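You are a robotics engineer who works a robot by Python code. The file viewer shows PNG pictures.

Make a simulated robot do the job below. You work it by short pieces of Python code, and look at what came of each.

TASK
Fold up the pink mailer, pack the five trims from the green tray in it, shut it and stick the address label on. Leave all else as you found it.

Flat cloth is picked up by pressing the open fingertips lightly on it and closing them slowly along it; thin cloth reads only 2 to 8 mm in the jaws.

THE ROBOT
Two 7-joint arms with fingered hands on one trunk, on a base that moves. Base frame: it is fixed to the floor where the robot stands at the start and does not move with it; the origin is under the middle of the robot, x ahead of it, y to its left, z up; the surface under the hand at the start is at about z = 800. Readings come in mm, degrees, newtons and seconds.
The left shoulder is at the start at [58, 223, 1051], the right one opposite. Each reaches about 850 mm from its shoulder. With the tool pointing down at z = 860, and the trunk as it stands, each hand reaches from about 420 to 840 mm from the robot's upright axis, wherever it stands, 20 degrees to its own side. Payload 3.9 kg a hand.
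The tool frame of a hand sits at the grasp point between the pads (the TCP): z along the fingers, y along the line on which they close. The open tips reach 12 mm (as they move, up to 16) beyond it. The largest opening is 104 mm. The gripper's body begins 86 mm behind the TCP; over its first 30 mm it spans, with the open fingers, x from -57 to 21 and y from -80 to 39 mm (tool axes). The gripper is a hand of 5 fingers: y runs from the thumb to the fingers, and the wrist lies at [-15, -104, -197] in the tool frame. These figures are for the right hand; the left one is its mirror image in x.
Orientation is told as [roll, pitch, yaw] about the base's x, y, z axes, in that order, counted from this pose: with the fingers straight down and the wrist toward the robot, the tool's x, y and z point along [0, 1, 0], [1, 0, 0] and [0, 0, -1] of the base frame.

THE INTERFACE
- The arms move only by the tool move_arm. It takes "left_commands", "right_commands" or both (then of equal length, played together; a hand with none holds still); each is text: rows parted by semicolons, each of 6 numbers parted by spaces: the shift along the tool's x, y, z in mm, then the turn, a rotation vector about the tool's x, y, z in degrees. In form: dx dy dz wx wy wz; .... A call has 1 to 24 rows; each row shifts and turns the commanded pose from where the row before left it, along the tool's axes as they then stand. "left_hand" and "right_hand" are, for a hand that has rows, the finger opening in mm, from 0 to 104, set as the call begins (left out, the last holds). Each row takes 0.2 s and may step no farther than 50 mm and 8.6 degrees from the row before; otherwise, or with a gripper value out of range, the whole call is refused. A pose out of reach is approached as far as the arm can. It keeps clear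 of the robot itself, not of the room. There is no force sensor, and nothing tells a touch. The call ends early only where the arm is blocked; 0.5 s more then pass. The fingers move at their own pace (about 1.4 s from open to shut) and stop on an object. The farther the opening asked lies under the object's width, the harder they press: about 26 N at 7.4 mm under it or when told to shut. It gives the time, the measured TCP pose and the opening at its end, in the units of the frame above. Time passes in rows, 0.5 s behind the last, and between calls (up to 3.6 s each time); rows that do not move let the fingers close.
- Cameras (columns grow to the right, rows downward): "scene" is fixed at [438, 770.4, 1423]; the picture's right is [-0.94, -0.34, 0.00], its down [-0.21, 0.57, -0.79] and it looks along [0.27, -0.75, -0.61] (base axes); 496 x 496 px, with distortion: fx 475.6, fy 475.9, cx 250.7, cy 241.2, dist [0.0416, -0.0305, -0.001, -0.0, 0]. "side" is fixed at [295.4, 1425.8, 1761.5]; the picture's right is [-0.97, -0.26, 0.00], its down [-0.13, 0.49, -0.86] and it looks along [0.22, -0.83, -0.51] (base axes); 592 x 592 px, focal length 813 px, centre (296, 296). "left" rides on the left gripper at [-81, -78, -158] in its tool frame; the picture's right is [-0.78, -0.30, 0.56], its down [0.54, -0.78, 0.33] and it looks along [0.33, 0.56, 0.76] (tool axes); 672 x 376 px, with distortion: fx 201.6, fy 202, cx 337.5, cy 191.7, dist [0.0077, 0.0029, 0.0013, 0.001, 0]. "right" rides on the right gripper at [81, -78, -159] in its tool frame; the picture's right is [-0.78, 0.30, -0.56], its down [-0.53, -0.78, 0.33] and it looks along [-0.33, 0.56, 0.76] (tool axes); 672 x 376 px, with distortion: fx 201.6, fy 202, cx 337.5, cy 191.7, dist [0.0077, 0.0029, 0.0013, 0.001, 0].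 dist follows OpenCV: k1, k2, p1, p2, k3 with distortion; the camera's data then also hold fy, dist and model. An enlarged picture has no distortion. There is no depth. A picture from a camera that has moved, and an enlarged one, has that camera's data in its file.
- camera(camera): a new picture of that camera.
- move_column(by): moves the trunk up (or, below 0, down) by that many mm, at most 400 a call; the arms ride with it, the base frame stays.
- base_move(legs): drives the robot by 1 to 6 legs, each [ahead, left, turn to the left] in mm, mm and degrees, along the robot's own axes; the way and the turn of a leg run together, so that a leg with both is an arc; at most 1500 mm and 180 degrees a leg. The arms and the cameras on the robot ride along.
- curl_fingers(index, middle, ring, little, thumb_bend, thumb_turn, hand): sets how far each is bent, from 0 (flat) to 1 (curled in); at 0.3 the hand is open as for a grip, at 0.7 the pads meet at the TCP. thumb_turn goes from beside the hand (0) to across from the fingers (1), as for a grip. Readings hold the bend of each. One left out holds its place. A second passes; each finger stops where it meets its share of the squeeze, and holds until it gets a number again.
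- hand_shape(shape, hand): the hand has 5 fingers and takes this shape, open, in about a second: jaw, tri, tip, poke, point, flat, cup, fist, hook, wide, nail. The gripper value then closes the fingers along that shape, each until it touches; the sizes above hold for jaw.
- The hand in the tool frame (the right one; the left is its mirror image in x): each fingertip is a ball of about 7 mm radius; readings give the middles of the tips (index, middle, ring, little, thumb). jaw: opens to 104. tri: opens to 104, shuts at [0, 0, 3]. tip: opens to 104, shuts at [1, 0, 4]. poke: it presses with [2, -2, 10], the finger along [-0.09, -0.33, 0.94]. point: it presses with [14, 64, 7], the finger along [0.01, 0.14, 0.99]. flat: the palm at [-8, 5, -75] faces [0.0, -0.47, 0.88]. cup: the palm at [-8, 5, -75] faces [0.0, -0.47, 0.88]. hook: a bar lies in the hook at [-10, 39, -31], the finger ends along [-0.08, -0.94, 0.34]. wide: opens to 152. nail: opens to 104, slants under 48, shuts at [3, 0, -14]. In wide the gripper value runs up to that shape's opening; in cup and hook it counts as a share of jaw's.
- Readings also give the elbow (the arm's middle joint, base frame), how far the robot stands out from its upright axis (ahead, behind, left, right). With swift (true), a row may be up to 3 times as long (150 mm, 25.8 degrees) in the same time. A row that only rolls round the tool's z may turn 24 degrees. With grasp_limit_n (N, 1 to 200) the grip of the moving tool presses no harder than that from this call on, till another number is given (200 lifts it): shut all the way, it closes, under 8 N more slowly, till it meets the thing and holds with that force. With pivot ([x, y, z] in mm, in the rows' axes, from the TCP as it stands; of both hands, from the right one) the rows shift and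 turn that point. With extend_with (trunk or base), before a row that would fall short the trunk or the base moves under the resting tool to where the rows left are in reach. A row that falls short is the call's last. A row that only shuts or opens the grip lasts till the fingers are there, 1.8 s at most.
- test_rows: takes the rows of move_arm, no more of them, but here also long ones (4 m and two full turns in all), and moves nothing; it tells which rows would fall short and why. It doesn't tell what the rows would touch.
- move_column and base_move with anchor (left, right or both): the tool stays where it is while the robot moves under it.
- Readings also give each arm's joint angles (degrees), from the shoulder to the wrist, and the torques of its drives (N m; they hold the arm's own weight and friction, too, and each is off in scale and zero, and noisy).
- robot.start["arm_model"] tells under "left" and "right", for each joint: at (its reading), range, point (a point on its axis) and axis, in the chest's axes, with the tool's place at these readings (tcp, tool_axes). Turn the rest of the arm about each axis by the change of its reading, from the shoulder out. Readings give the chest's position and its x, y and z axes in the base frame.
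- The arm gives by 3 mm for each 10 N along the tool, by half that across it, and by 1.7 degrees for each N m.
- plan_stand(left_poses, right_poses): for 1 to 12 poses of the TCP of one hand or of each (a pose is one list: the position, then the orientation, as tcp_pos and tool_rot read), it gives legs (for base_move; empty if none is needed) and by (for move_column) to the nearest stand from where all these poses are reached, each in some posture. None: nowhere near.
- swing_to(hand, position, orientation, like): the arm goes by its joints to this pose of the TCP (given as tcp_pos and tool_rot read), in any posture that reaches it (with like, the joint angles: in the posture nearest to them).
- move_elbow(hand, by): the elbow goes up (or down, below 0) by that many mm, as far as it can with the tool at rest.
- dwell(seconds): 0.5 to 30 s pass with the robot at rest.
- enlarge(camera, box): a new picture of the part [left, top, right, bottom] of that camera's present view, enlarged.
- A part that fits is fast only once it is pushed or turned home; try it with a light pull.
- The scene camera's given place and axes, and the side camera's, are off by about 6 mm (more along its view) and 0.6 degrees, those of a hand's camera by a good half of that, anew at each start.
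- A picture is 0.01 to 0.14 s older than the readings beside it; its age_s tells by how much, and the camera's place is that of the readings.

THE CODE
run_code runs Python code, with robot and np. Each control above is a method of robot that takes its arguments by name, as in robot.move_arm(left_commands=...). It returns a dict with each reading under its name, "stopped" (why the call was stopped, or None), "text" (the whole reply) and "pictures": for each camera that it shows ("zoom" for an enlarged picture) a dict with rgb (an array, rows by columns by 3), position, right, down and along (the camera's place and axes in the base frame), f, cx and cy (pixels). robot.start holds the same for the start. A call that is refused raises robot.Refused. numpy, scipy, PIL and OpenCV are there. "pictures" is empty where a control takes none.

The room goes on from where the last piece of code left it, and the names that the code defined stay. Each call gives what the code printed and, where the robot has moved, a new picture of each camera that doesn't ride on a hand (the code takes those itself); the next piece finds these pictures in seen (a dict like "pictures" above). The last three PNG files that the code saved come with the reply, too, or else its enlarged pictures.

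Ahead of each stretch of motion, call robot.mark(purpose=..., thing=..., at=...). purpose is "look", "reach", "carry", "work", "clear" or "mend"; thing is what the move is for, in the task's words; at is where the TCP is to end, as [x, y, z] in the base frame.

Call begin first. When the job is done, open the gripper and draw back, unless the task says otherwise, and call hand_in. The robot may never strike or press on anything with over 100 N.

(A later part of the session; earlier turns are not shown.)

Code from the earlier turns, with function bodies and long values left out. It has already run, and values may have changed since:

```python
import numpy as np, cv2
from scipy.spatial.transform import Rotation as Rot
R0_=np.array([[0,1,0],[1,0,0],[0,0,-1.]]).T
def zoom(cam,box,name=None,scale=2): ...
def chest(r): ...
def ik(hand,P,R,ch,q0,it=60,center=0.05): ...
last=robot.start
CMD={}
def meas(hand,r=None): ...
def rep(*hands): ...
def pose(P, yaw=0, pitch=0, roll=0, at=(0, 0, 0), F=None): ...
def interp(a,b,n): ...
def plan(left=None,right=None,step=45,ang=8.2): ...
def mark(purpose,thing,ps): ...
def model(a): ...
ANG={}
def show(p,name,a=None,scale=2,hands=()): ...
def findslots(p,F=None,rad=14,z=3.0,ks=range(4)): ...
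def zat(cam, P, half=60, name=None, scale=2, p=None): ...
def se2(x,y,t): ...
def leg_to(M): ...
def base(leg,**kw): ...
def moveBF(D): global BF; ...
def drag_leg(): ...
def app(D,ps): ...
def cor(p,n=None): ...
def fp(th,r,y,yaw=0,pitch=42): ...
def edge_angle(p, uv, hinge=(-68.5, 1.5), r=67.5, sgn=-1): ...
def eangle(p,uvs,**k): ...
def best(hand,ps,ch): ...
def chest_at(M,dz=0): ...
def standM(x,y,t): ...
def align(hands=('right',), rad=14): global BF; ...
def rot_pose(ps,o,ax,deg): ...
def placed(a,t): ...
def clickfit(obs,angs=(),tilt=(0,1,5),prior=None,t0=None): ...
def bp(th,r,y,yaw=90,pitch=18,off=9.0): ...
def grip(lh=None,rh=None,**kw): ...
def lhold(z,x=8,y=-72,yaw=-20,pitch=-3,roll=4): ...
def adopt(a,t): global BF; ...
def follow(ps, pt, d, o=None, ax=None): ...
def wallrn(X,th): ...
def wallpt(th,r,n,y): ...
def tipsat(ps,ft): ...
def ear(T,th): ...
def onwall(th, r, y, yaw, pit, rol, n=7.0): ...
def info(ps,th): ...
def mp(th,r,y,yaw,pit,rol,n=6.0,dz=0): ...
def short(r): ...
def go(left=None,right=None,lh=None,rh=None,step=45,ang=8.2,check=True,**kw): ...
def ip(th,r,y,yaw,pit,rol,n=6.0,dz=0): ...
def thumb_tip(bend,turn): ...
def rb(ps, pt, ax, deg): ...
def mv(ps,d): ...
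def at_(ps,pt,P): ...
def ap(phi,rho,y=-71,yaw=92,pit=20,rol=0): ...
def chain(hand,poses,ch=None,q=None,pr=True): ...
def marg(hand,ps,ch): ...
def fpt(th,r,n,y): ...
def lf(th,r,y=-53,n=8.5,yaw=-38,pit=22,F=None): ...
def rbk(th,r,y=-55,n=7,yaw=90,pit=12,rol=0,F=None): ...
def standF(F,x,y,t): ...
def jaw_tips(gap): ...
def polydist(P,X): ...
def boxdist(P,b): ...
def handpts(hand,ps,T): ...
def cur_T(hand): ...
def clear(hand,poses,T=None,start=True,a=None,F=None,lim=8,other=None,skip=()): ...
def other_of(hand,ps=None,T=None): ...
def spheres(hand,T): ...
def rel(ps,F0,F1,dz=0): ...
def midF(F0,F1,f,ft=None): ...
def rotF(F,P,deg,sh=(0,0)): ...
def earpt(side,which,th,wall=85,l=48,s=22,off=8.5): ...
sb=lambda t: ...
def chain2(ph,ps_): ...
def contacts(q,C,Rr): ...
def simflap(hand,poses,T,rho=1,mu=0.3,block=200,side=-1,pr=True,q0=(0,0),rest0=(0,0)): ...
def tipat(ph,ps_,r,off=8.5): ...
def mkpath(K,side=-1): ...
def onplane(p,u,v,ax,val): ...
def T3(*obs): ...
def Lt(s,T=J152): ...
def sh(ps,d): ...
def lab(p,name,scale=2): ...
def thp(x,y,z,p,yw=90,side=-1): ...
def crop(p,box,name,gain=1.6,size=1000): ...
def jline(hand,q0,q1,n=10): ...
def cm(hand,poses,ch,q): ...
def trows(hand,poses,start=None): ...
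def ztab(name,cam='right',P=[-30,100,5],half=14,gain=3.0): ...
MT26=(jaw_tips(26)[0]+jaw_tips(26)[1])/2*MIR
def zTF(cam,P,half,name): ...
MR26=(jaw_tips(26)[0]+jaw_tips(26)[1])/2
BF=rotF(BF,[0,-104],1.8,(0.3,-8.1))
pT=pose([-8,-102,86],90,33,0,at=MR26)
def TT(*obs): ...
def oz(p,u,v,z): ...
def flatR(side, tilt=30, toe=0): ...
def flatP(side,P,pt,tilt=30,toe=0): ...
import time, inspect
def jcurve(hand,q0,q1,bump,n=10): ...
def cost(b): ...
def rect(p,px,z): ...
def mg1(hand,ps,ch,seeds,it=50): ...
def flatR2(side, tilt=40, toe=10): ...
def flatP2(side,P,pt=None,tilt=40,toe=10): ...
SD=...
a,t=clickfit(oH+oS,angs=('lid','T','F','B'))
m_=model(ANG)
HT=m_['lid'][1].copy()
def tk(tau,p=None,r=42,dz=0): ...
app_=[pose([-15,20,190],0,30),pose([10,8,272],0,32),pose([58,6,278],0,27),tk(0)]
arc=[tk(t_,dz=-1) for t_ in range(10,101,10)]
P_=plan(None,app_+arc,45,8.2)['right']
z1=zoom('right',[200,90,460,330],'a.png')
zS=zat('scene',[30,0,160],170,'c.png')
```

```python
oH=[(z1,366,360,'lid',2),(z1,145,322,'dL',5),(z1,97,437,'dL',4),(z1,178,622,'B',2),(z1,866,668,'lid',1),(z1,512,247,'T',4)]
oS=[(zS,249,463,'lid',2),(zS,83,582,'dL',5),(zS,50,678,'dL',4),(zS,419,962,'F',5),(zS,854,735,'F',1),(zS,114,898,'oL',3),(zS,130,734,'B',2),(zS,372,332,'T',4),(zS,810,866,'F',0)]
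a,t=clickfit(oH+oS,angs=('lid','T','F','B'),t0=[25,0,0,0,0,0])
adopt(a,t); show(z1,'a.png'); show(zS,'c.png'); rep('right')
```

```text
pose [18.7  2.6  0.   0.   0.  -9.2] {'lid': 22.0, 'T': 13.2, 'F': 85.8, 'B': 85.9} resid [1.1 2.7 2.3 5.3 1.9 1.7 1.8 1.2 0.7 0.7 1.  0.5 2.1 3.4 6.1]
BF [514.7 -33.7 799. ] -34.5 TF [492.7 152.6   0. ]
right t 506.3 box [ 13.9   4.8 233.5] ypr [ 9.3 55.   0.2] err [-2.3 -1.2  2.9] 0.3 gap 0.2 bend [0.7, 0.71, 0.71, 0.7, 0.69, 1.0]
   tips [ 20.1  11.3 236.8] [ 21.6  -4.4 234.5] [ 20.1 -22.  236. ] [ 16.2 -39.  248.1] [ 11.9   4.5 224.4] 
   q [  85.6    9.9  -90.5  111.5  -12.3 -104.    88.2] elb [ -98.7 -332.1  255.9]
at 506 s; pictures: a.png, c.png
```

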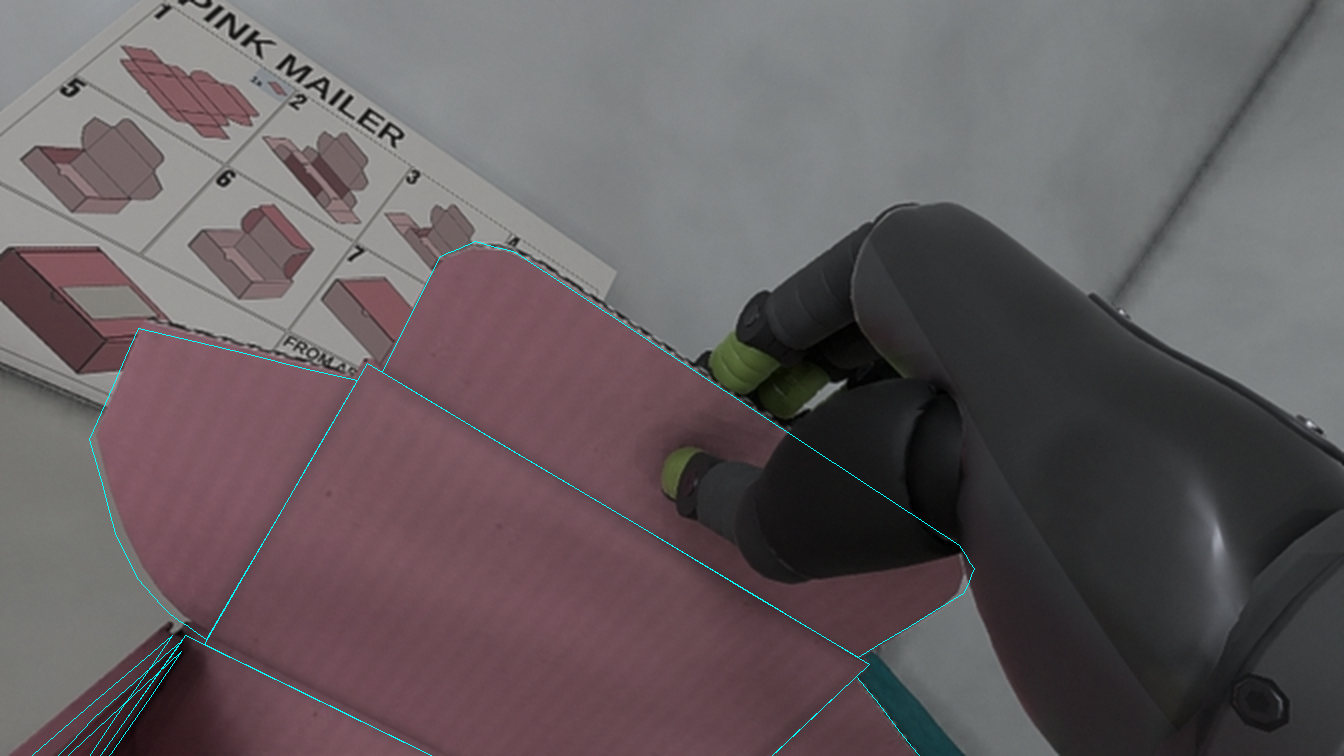

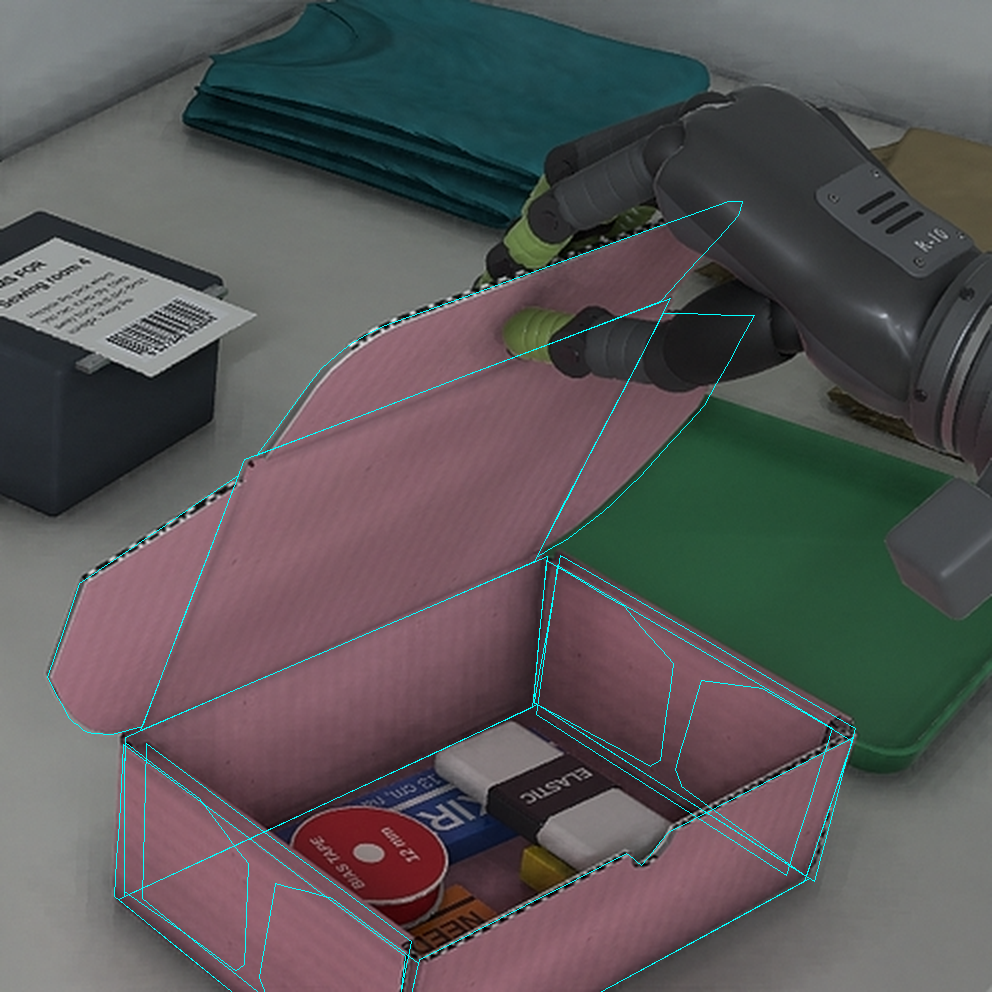

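```python
ch=chest(last)
for hd,side in (('right',-1),('left',1)):
    o=[]
    for P,tl in (([100,side*162,140],35),([45,side*95,150],40),([-20,side*95,105],55)):
        b=mg1(hd,flatP2(side,P,tilt=tl),ch,SD,it=40); o.append((round(b[0]),b[1].round().astype(int).tolist()))
    print('  ',hd,*o)
for P,y,p in (([-30,0,140],0,-5),([-45,0,60],0,40),([26,6,195],9,85),([-30,-20,140],12,-5),([-45,-20,60],12,40)):
    b=mg1('right',pose(P,y,p),ch,SD,it=50); print(P,round(b[0]),b[1].round())
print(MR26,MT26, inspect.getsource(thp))
print(BF.l(pT[0]))
for yw in (-90,-60,-45):
    ps=pose([-20,124,69],yw,35); print(yw,end=' '); chain('left',[ps])
print(last['left_joint angles'], BF.l(meas('left')[0]))
```

```text
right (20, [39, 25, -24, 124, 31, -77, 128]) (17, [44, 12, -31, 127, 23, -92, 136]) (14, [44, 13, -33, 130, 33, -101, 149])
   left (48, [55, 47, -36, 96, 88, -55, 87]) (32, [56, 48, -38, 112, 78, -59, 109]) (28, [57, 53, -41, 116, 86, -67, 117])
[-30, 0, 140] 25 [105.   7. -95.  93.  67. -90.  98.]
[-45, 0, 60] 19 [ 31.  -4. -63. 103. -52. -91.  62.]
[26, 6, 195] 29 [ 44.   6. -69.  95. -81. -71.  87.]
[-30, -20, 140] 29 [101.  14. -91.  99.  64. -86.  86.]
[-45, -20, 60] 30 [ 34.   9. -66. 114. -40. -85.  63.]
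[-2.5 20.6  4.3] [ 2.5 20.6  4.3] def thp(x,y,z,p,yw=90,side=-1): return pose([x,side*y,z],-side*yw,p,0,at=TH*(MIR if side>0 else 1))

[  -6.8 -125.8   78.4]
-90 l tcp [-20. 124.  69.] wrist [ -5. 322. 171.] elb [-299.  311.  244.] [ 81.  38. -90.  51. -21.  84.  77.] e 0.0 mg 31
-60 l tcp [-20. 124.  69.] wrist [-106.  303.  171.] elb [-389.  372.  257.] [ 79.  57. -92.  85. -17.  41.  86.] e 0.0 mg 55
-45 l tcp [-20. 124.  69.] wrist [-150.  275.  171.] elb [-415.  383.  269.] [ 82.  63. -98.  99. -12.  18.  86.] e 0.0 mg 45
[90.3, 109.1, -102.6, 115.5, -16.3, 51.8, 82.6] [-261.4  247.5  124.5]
at 506 s; pictures: none, as the robot has not moved
```

```python
pS=pose([-28,124.5,69],-90,35)
path=[pose([-110,190,118],-66,35),sh(pS,[-6,6,28]),sh(pS,[0,0,8])]
clear('left',path+[pS],T=26,lim=25,other=other_of('right')); chain('left',path+[pS])
mark('reach','left wall of the pink mailer',pS)
go(left=path,step=[48,40,20]); rep('left')
z1=zoom('left',[230,130,420,300],'a.png'); zS=zat('scene',[-20,105,75],70,'c.png'); show(z1,'a.png')
```

```text
l 0 [-110.  190.  118.] {}
  l 1 [-34. 131.  97.] {'dL': (18, 'little')}
  l 2 [-28. 125.  77.] {'eFL': (9, 'index'), 'dL': (16, 'palm'), 'oL': (7, 'index'), 'iL': (8, 'index')}
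  l 3 [-28. 125.  69.] {'eFL': (1, 'index'), 'eBL': (18, 'ring'), 'dL': (19, 'palm'), 'oL': (-1, 'middle'), 'iL': (0, 'index')}
l tcp [-110.  190.  118.] wrist [-177.  377.  220.] elb [-473.  398.  282.] [ 80.  73. -87.  93. -19.  56.  88.] e 0.0 mg 51
l tcp [-34. 131.  97.] wrist [-19. 329. 199.] elb [-318.  328.  248.] [ 80.  43. -83.  58. -25.  84.  83.] e 0.0 mg 31
l tcp [-28. 125.  77.] wrist [-13. 323. 179.] elb [-311.  318.  235.] [ 78.  40. -82.  55. -27.  84.  81.] e 0.0 mg 31
l tcp [-28. 125.  69.] wrist [-13. 323. 171.] elb [-310.  316.  229.] [ 77.  40. -81.  54. -28.  84.  81.] e 0.0 mg 31
left t 509.3 box [-28.1 125.2  77.3] ypr [-89.9  34.9  -0.1] err [-0.1  0.7  0.3] 0.1 gap 26.2 bend [0.61, 0.6, 0.6, 0.6, 0.6, 1.0]
   tips [-34.  106.4  85.7] [-17.  106.5  85.8] [  0.3 108.2  89.5] [ 14.4 113.3  99.8] [-28.4 140.2  62.9] 
   q [ 86.4  41.1 -99.5  56.5 -13.8  81.6  75.2] elb [-306.6  320.5  266.5]
at 509 s; pictures: scene, side, c.png, a.png
```

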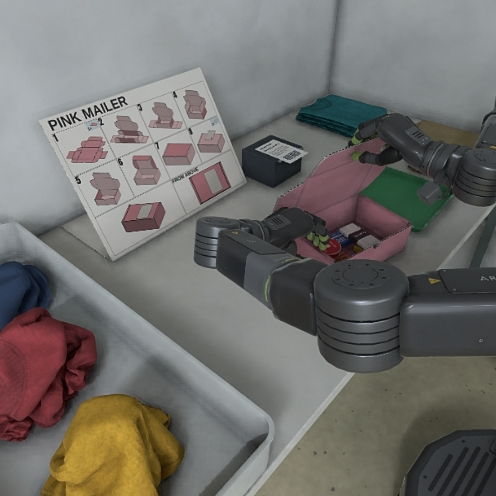

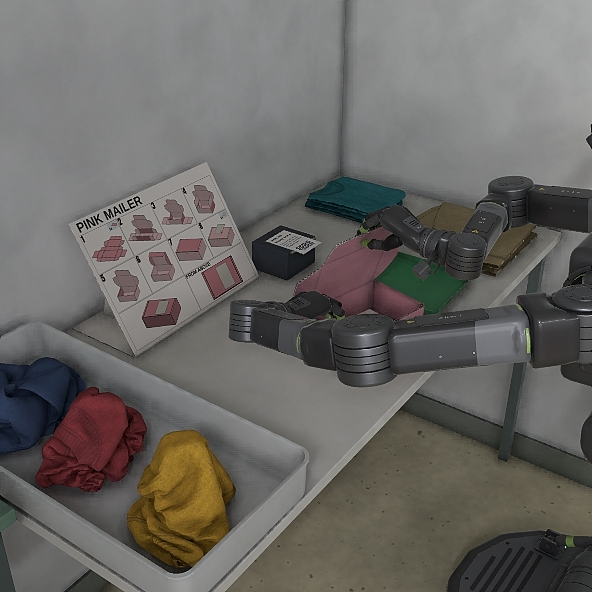

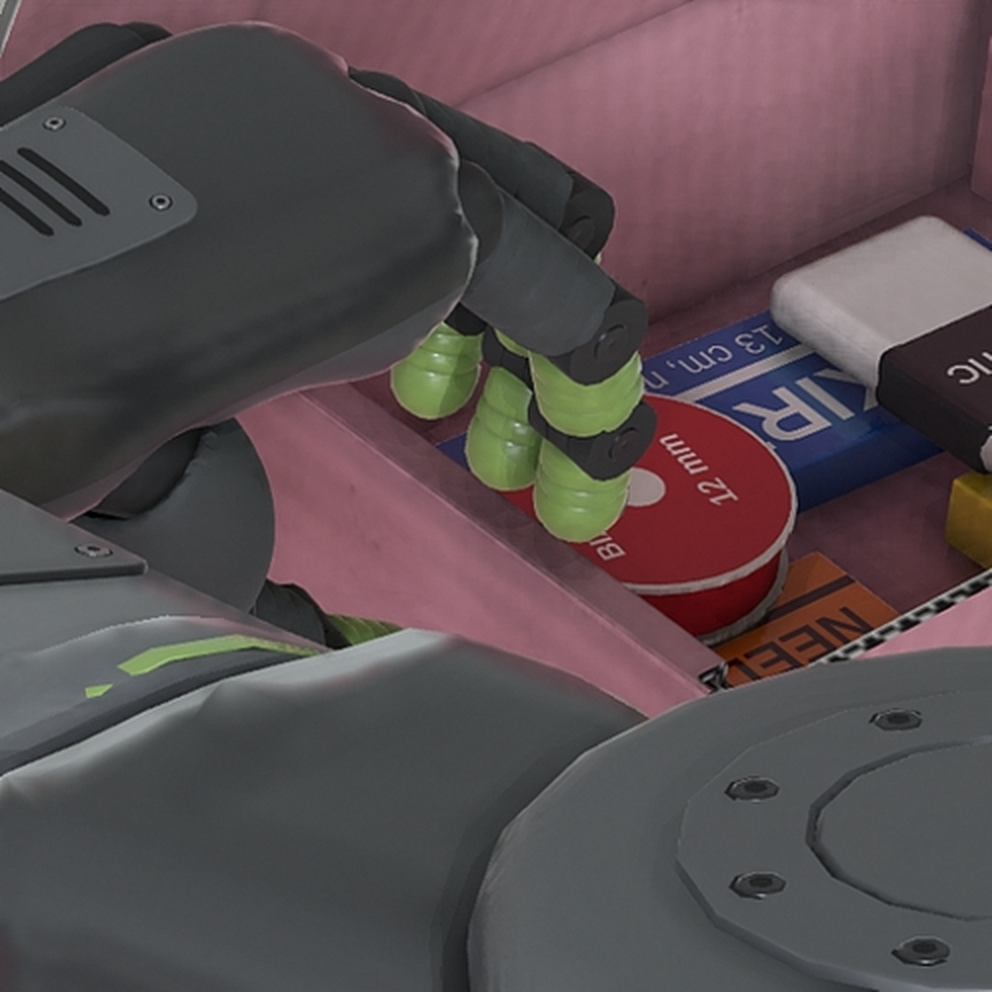

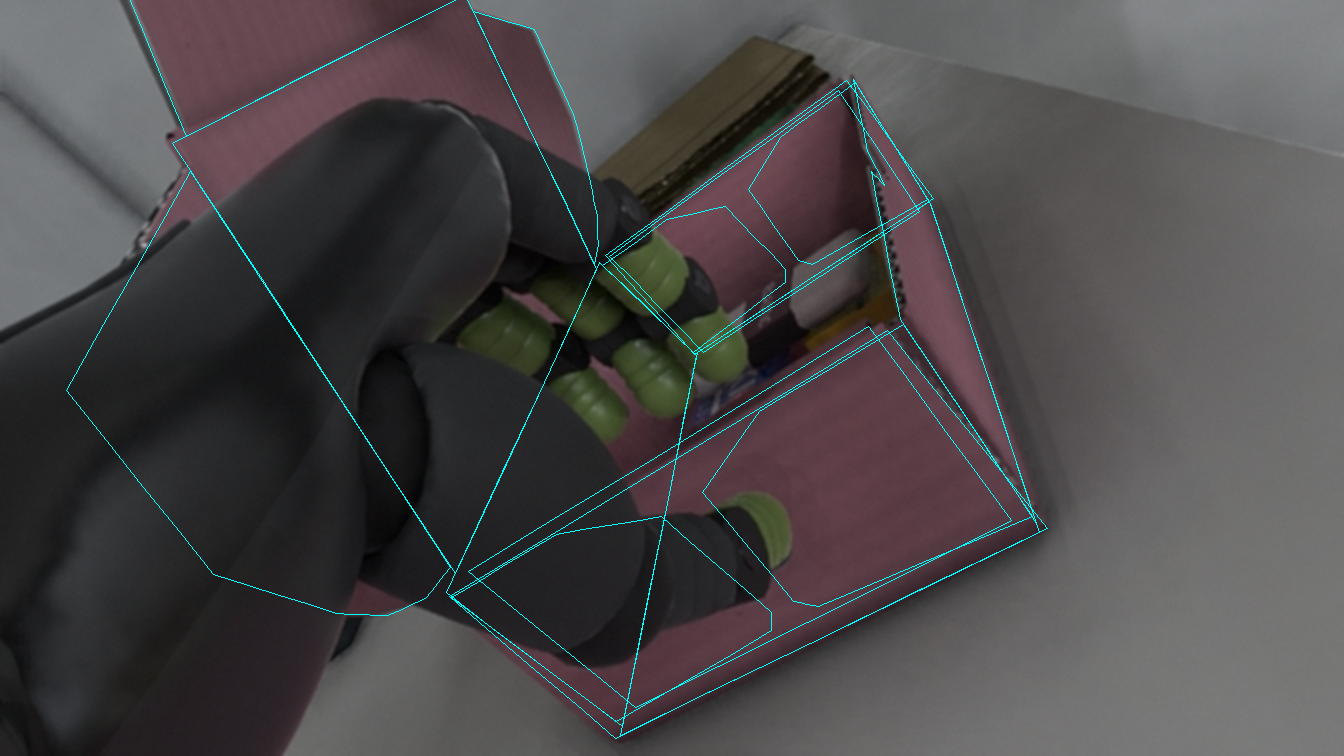

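```python
mark('work','tuck flap of the pink mailer',pose([28,5,195]))
go(left=[sh(pS,[0,-1.8,-9])],step=9); rep('left')
HB=model(ANG)['B'][1].copy(); HB[1]=5; print(HB)
def tk2(be,tau,p,r=38,dz=0,yw=9):
    b_,d_=np.radians(be),np.radians(be+tau)
    return pose(HB+[-133.5*np.sin(b_)-r*np.sin(d_),0,133.5*np.cos(b_)+r*np.cos(d_)+dz],yw,p,at=(0,0,3))
arc=[tk2(14,25,57,dz=-2),tk2(10,40,62,dz=-2),tk2(6,55,68,dz=-2),tk2(4,70,74,dz=-2),tk2(3,85,80,dz=-2),tk2(3,100,86,dz=-2)]
print([BF.l(p[0]).round().tolist() for p in arc])
clear('right',arc,T=2,lim=20,other=other_of('left'),skip=('T','lid'))
go(right=arc[:3],step=10); rep()
z1=zoom('right',[200,90,460,330],'a.png'); zS=zat('scene',[30,0,160],150,'c.png')
```

```text
left t 510.1 box [-26.6 124.9  66.5] ypr [-90.3  35.6   0.3] err [1.4 2.2 6.5] 0.7 gap 28.3 bend [0.59, 0.59, 0.6, 0.6, 0.6, 1.0]
   tips [-32.4 105.1  76.4] [-15.8 104.3  76.1] [  1.7 108.   79. ] [ 15.8 113.1  89.4] [-26.8 139.8  51.9] 
   q [ 84.7  40.2 -99.   54.6 -13.4  82.2  73.4] elb [-300.1  317.2  258.2]
[73.4  5.  69.3]
[[15.0, 5.0, 228.0], [19.0, 5.0, 225.0], [23.0, 5.0, 220.0], [25.0, 5.0, 212.0], [26.0, 5.0, 202.0], [26.0, 5.0, 192.0]]
  r 0 [ 15.   5. 228.] {}
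  r 1 [ 19.   5. 225.] {}
  r 2 [ 23.   5. 220.] {}
  r 3 [ 25.   5. 212.] {}
  r 4 [ 26.   5. 202.] {}
  r 5 [ 26.   5. 192.] {}
left t 511.3 box [-26.1 125.3  69.4] ypr [-90.2  35.8   0.6] err [1.9 2.6 9.4] 0.9 gap 25.7 bend [0.6, 0.59, 0.6, 0.6, 0.6, 1.0]
   tips [-32.  107.2  78.3] [-15.1 106.1  78.6] [  2.2 108.6  82.1] [ 16.2 113.8  92.5] [-26.3 140.2  54.8] 
   q [ 84.8  40.2 -98.9  54.6 -13.3  82.2  73.5] elb [-300.1  317.2  258.2]
right t 511.3 box [ 19.7   3.1 226.5] ypr [ 9.4 68.6  0.2] err [-3.8 -1.5  6.9] 0.8 gap 0.2 bend [0.7, 0.71, 0.71, 0.71, 0.69, 1.0]
   tips [ 24.8   8.6 231.2] [ 27.3  -6.9 229.1] [ 26.  -23.6 230.3] [ 17.9 -41.3 237.4] [ 18.8   3.  219.9] 
   q [  83.5    9.7  -99.   107.9  -29.1 -103.7   93.3] elb [-101.8 -334.9  240.9]
at 511 s; pictures: scene, side, a.png, c.png
```

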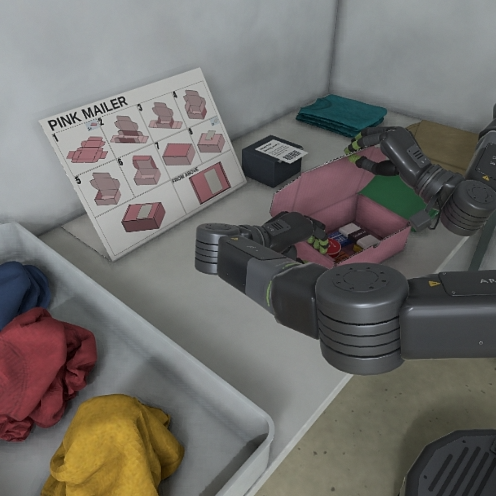

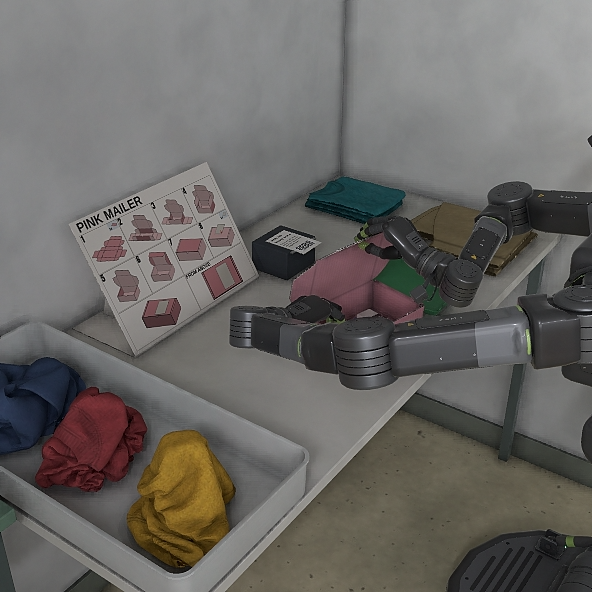

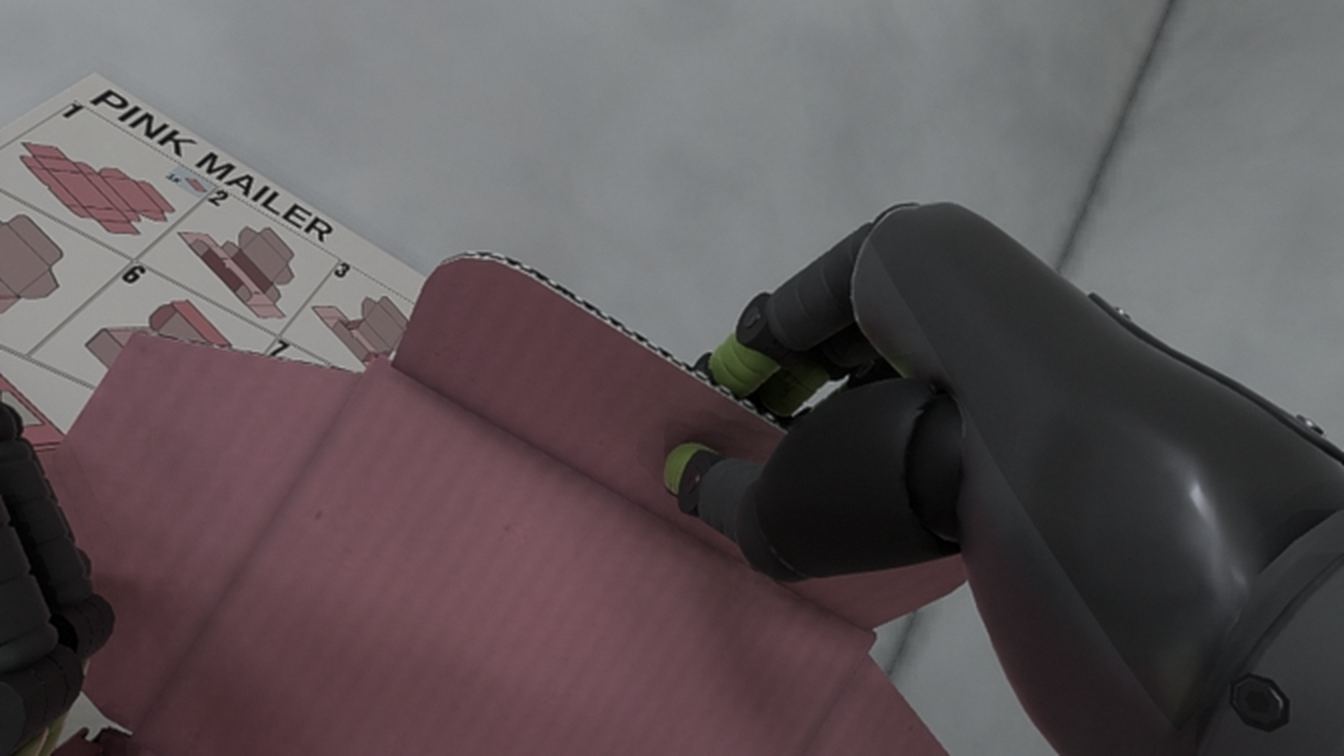

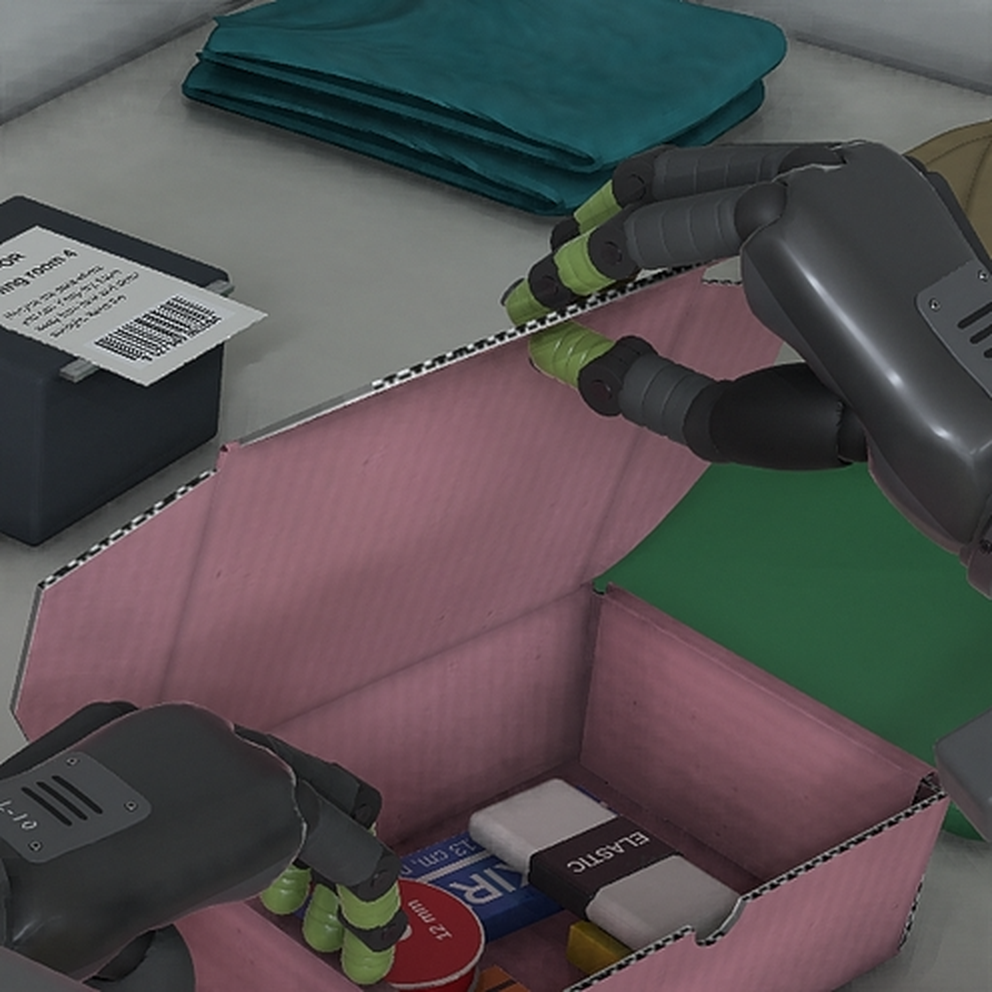

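```python
zL=zoom('left',[230,130,420,300],'b.png')
oH=[(z1,385,357,'lid',2),(z1,133,333,'dL',5),(z1,875,636,'lid',1),(z1,497,258,'T',4)]
oS=[(zS,224,447,'lid',2),(zS,39,588,'dL',5),(zS,12,708,'dL',4),(zS,946,795,'F',1),(zS,597,588,'B',1),(zS,396,378,'T',4),(zS,900,955,'F',0)]
a,t=clickfit(oH+oS,angs=('lid','T','B'),tilt=(0,1,5))
print(last['left_joint torques'],last['right_joint torques'],last['chest position'])
show(zL,'b.png')
```

```text
pose [ 1.6 -0.9  0.   0.   0.   0.1] {'lid': 16.7, 'T': 42.9, 'B': 85.0} resid [1.1 0.3 2.3 2.5 2.1 1.1 0.7 0.9 0.6 4.6 2.9]
[7.72, 2.57, -1.34, -0.85, -1.69, -0.64, -0.1] [10.88, 2.46, 2.74, -1.13, 1.15, -0.64, -0.21] [10.5, 125.9, 1113.0]
at 511 s; pictures: b.png
```

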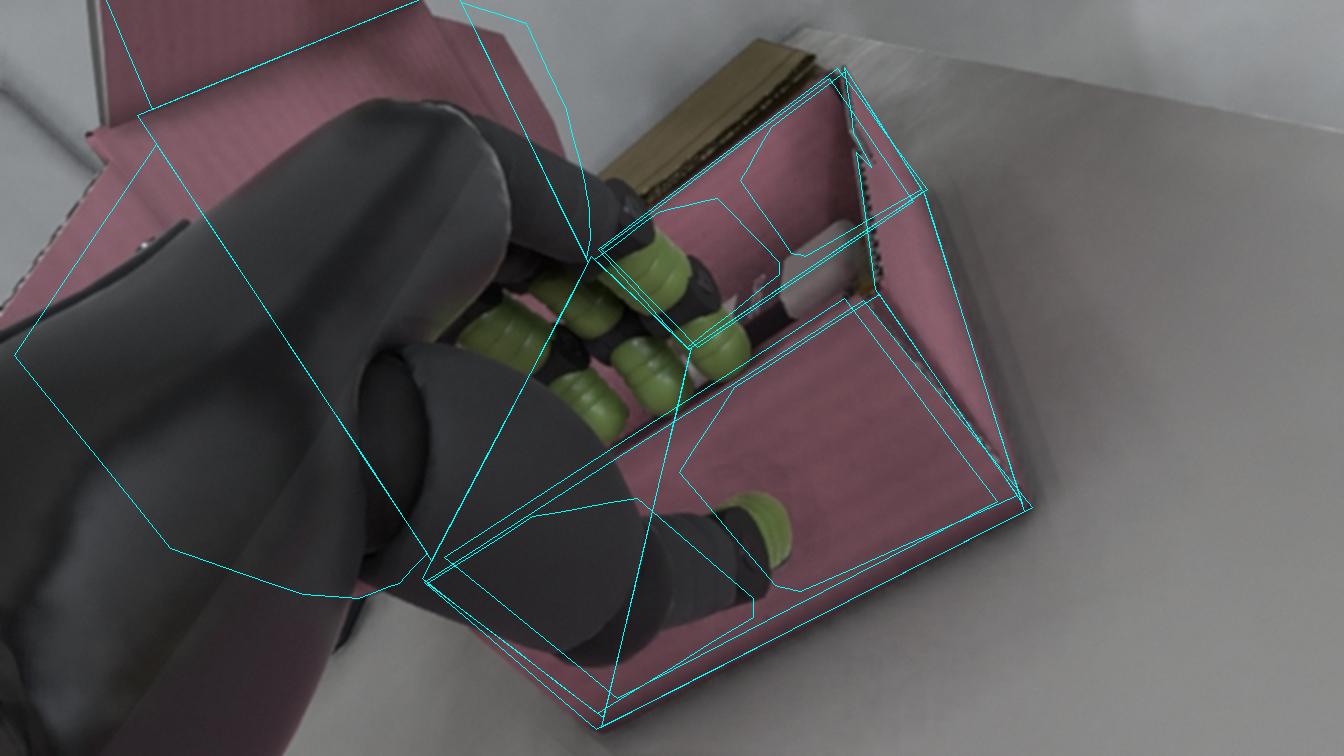

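```python
arc=[sh(tk2(6,60,71),[2,0,-6]),sh(tk2(4,75,77),[3,0,-6]),sh(tk2(3,88,82),[3,0,-6]),sh(tk2(3,100,87),[3,0,-6])]
go(right=arc,step=9); rep()
z1=zoom('right',[200,90,460,330],'a.png'); zS=zat('scene',[30,0,160],150,'c.png')
```

```text
left t 512.5 box [-26.3 125.1  69.3] ypr [-90.4  35.7   0.7] err [1.7 2.4 9.3] 0.9 gap 25.7 bend [0.6, 0.6, 0.6, 0.6, 0.6, 1.0]
   tips [-31.2 106.   77.4] [-15.  106.5  78.4] [  2.  108.3  82. ] [ 16.  113.4  92.5] [-26.5 139.9  54.7] 
   q [ 84.6  40.1 -98.9  54.5 -13.3  82.2  73.4] elb [-300.1  317.2  258.2]
right t 512.5 box [ 26.5   4.7 194.8] ypr [11.8 88.1 -2.4] err [-3.   0.2  6.6] 1.2 gap 0.8 bend [0.71, 0.7, 0.7, 0.71, 0.69, 1.0]
   tips [ 29.3  11.  199.7] [ 31.8  -4.8 200.5] [ 31.9 -22.1 200. ] [ 21.6 -38.8 201.4] [ 28.9   4.8 186.3] 
   q [  70.     9.2 -100.6   93.7  -60.8  -98.6   98.4] elb [-125.4 -336.1  168.9]
at 513 s; pictures: scene, side, a.png, c.png
```

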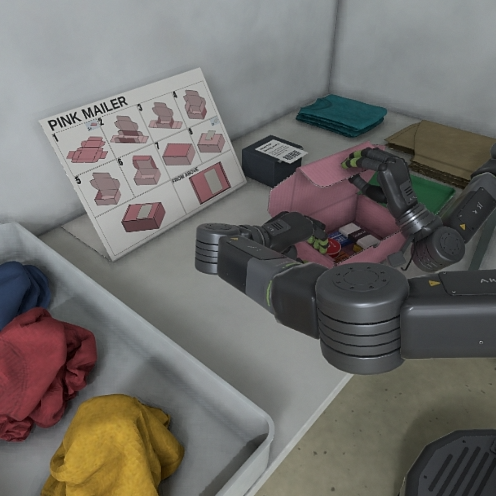

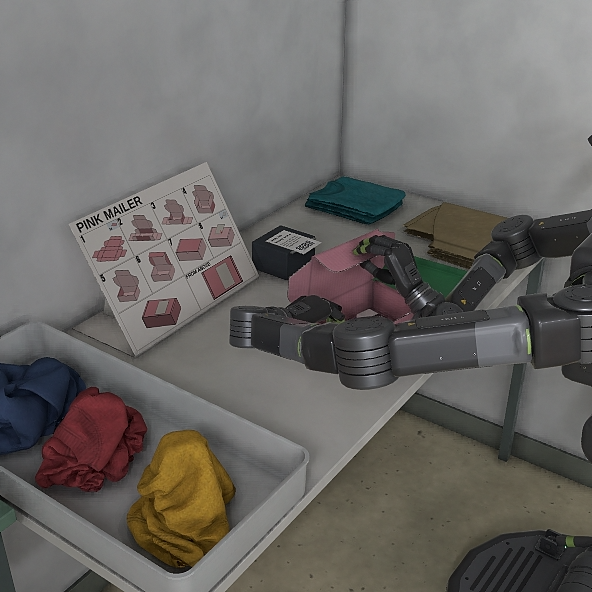

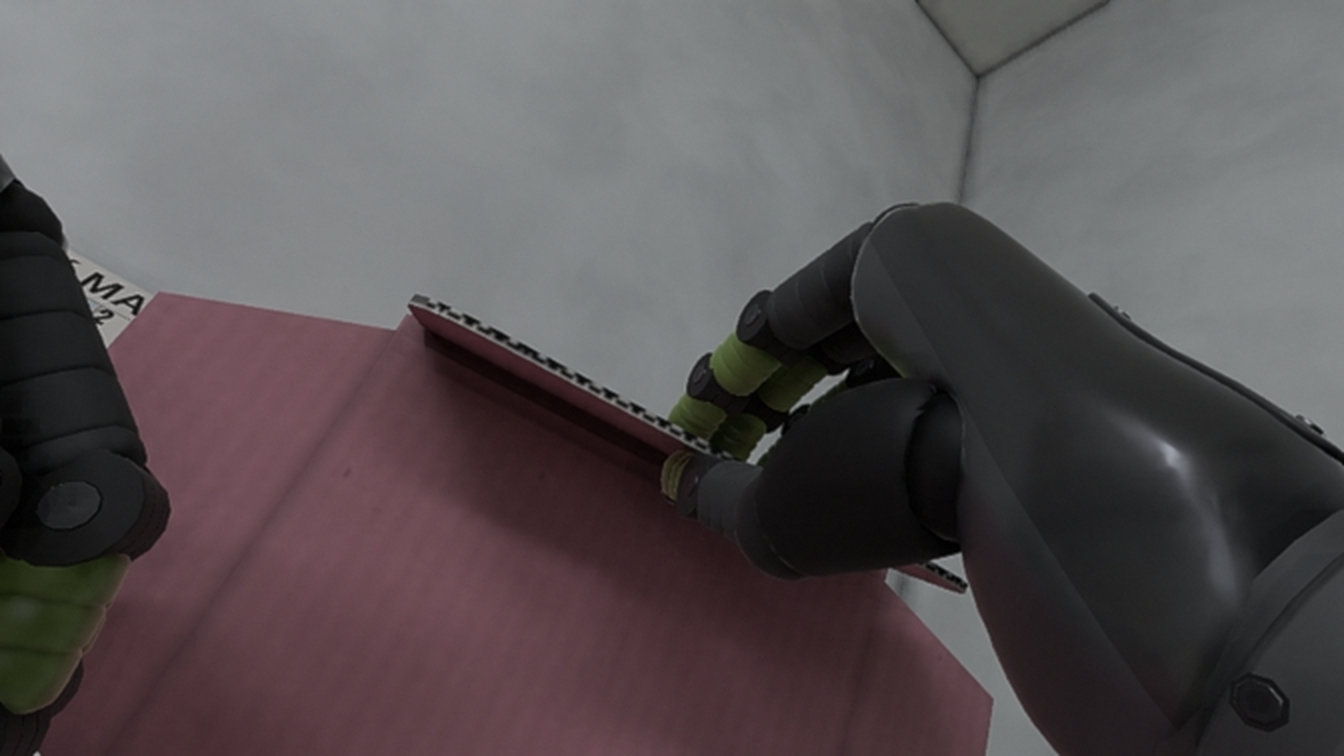

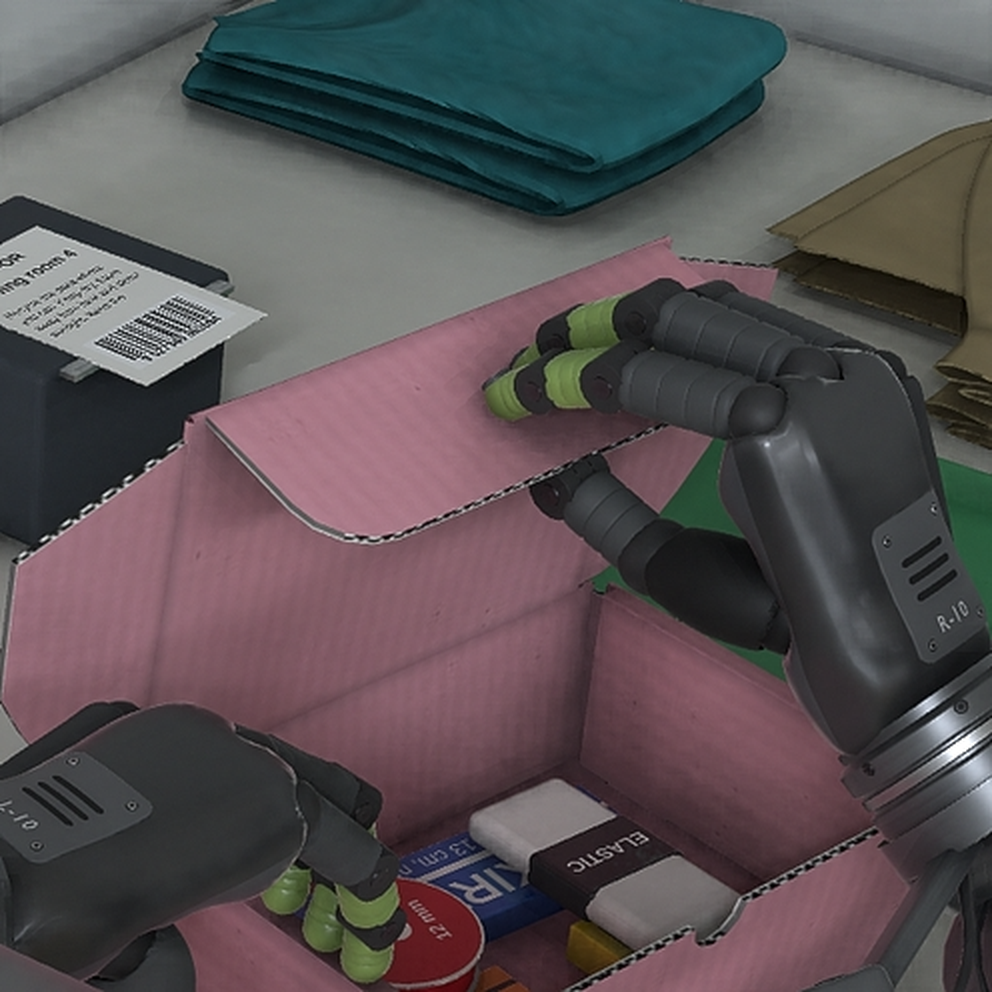

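```python
oH=[(z1,410,314,'lid',2),(z1,159,293,'dL',5),(z1,993,699,'dR',5)]
oS=[(zS,191,417,'lid',2),(zS,668,237,'lid',1),(zS,14,563,'dL',5),(zS,779,270,'dR',5),(zS,597,588,'B',1),(zS,388,538,'T',4),(zS,318,524,'T',6)]
a,t=clickfit(oH+oS,angs=('lid','T','B'),tilt=(0,1))
back=[tk2(3,82,78),tk2(3,65,70),tk2(3,52,62)]
go(right=back,step=12); rep('right')
grip(rh=34)
z1=zoom('right',[200,90,460,330],'a.png'); zS=zat('scene',[30,0,170],150,'c.png'); rep('right')
```

```text
pose [ 7.2 -0.5  0.   0.   0.   0. ] {'lid': 6.0, 'T': 99.4, 'B': 89.8} resid [1.2 0.2 3.8 1.7 1.8 1.4 1.6 0.5 1.5 3.3]
right t 513.8 box [ 33.3   4.9 226.1] ypr [ 9.6 61.9 -0.6] err [0.7 0.4 0.3] 0.3 gap 0.3 bend [0.71, 0.71, 0.71, 0.71, 0.69, 1.0]
   tips [ 36.7  10.9 228.7] [ 39.7  -5.5 227.3] [ 38.9 -21.8 229.4] [ 32.2 -37.8 237.4] [ 30.6   5.6 215.5] 
   q [ 71.2  10.  -81.9 107.6 -32.  -95.   78.6] elb [-119.1 -337.7  180. ]
right t 515.6 box [ 34.    3.5 225.4] ypr [ 9.3 62.1 -0.5] err [ 1.3 -1.1 -0.4] 0.3 gap 35.5 bend [0.57, 0.57, 0.57, 0.57, 0.56, 1.0]
   tips [ 47.4  11.4 244.9] [ 49.6  -5.1 244.9] [ 50.2 -22.  247.1] [ 41.2 -37.5 255. ] [ 24.5   3.1 201.4] 
   q [ 71.2  10.  -82.  107.4 -32.2 -95.   78.8] elb [-119.4 -341.   178.9]
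at 516 s; pictures: scene, side, a.png, c.png
```

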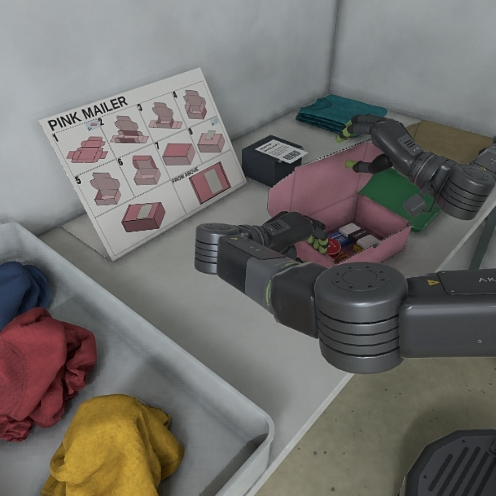

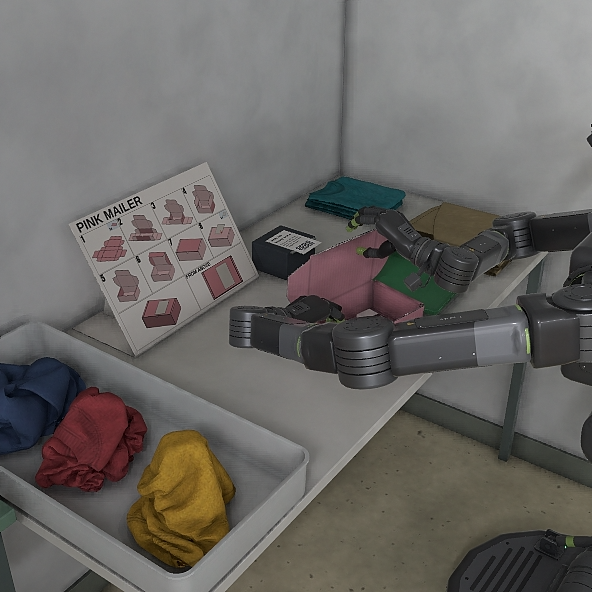

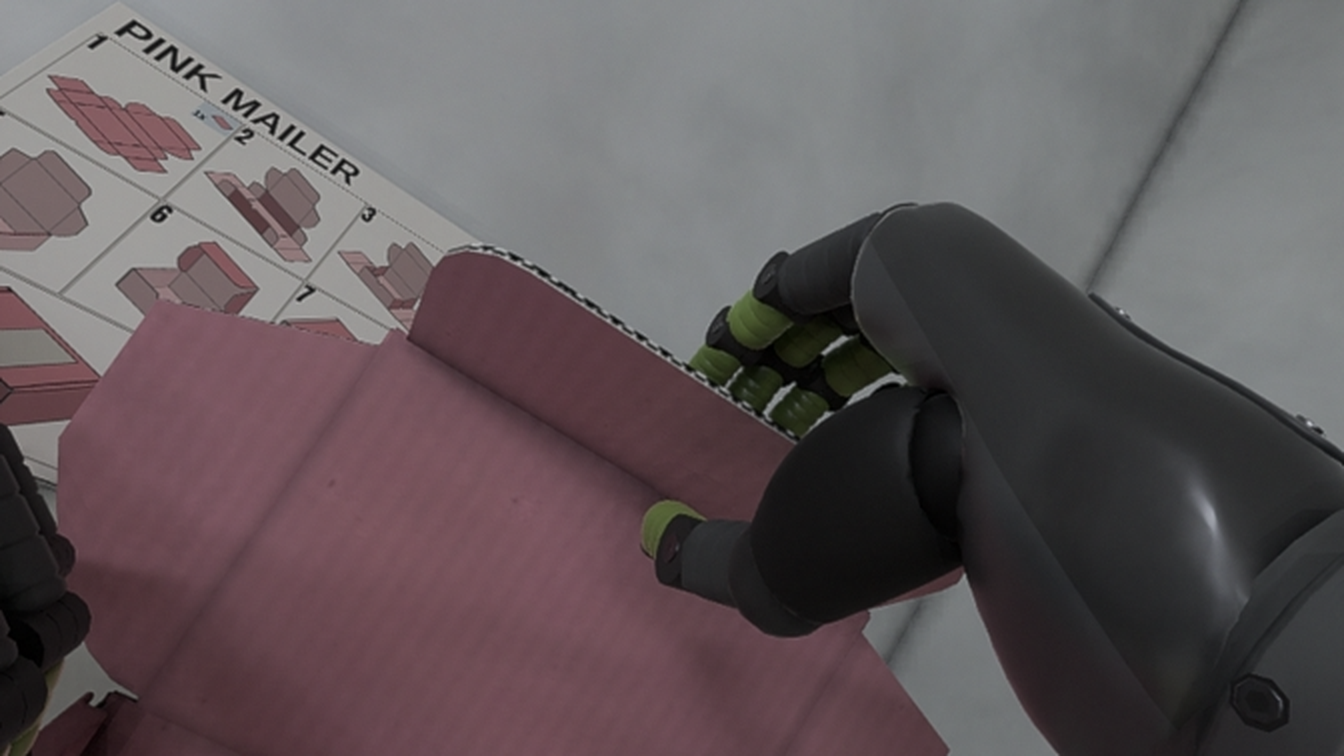

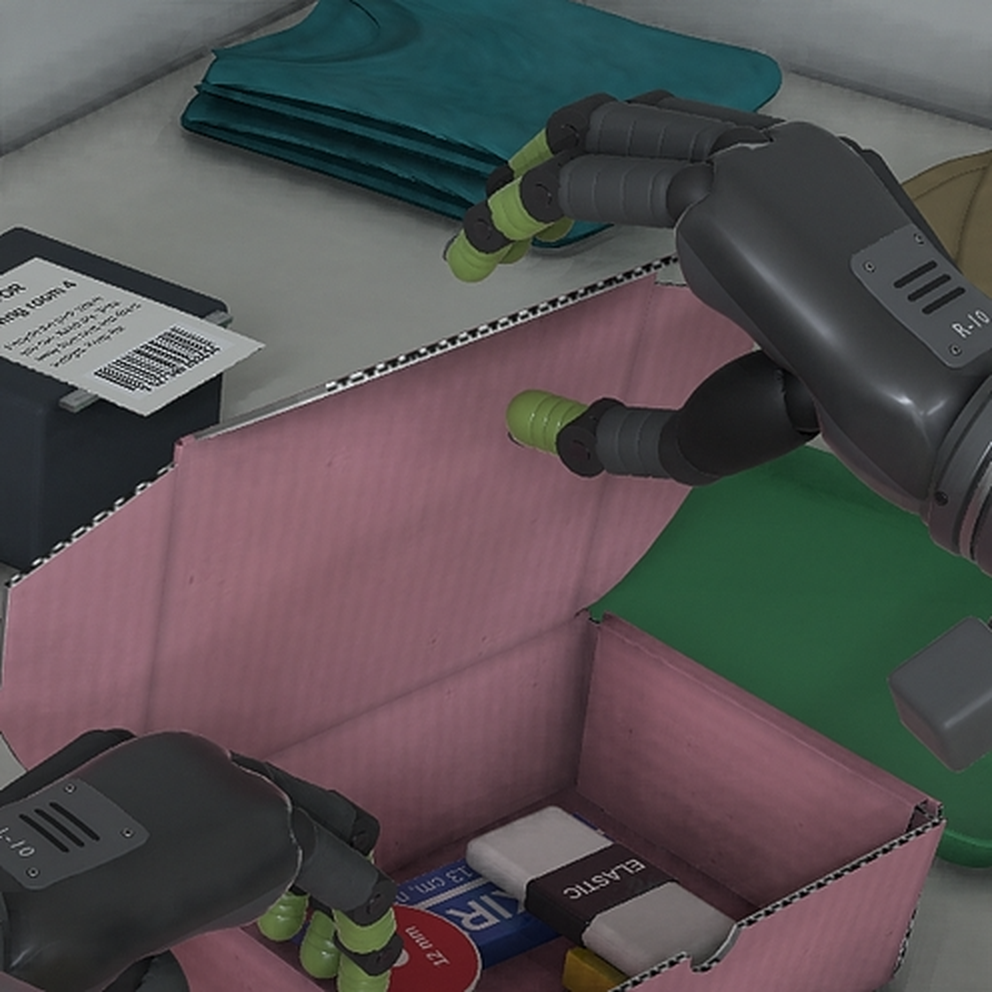

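```python
oH=[(z1,400,328,'lid',2),(z1,160,298,'dL',5),(z1,58,437,'dL',4),(z1,870,614,'lid',1),(z1,482,246,'T',4),(z1,110,693,'B',2)]
oS=[(zS,181,438,'lid',2),(zS,8,587,'dL',5),(zS,592,620,'B',1),(zS,945,821,'F',1),(zS,352,381,'T',4),(zS,895,985,'F',0)]
a,t=clickfit(oH+oS,angs=('lid','T','B'),tilt=(0,1,5),t0=[2,0,0,0,0,0]); adopt(a,t)
preR=flatP2(-1,[60,-215,175],tilt=45,toe=15); preL=flatP2(1,[60,215,175],tilt=45,toe=15)
def ypr(ps): return (Rot.from_matrix(BF.R.T@ps[1]@R0_.T).as_euler('ZYX',degrees=True)*[1,-1,1]).round()
print(BF.l(preR[0]).round(),ypr(preR),BF.l(preL[0]).round(),ypr(preL))
cR=CMD['right']; r1=sh(cR,[-38,-25,28]); 
rr=interp(r1,preR,4); rr=[r1,sh(rr[0],[-12,-10,3]),sh(rr[1],[-20,-15,3]),sh(rr[2],[-15,-10,0]),preR]
clear('right',rr,T=34,lim=25); chain('right',rr)
mL=meas('left'); l1=(mL[0]+BF.R@np.array([-3,12,30]),CMD['left'][1])
q0=ik('left',*l1,chest(last),last['left_joint angles'],it=50,center=0)[0]
for sd in ([55,47,-36,96,88,-55,87],[80,45,-90,90,-90,55,-80]):
    q1,e,mg,_=ik('left',*preL,chest(last),sd,it=80,center=0.04); print(q0.round(),q1.round(),e,mg)
```

```text
pose [ 0.1 -0.4  0.   0.   0.   0.4] {'lid': 7.4, 'T': 53.7, 'B': 85.2} resid [0.6 1.3 1.2 1.8 7.4 2.  3.  1.9 0.6 1.2 3.2 2.2]
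BF [514.6 -34.  799. ] -34.0 TF [492.7 152.2   0. ]
[  -1. -172.  253.] [-18. -44.  77.] [ -1. 172. 253.] [ 18. -44. -77.]
  r 0 [ -5. -20. 254.] {'T': (15, 'thumb')}
  r 1 [-16. -68. 257.] {'T': (22, 'middle')}
  r 2 [ -23. -111.  256.] {'T': (22, 'middle')}
  r 3 [ -17. -144.  253.] {}
  r 4 [  -1. -172.  253.] {}
r tcp [ -5. -20. 254.] wrist [-223.  -68.  255.] elb [-187. -322.   92.] [ 51.   5. -63. 118. -45. -88.  55.] e 0.0 mg 26
r tcp [-16. -68. 257.] wrist [-225. -126.  311.] elb [-236. -289.   55.] [ 41.  -3. -42. 129. -35. -93.  55.] e 0.0 mg 15
r tcp [ -23. -111.  256.] wrist [-206. -198.  350.] elb [-223. -296.   63.] [  42.   -2.  -26.  136.  -13. -108.   70.] e 0.0 mg 7
r tcp [ -17. -144.  253.] wrist [-165. -272.  361.] elb [-186. -423.   99.] [  48.   21.  -20.  135.   29. -105.  112.] e 0.0 mg 9
r tcp [  -1. -172.  253.] wrist [-114. -340.  345.] elb [-213. -500.  107.] [ 43.  34. -12. 128.  57. -87. 131.] e 0.0 mg 16
[ 88.  42. -99.  55. -14.  84.  77.] [ 62.  53. -33.  88. 103. -72.  85.] 3.1394263344415466e-13 43.06279736446059
[ 88.  42. -99.  55. -14.  84.  77.] [  80.   62.  -63.   88.  -61.   59. -101.] 4.181838314964024e-13 55.65373950868499
at 516 s; pictures: none, as the robot has not moved
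```

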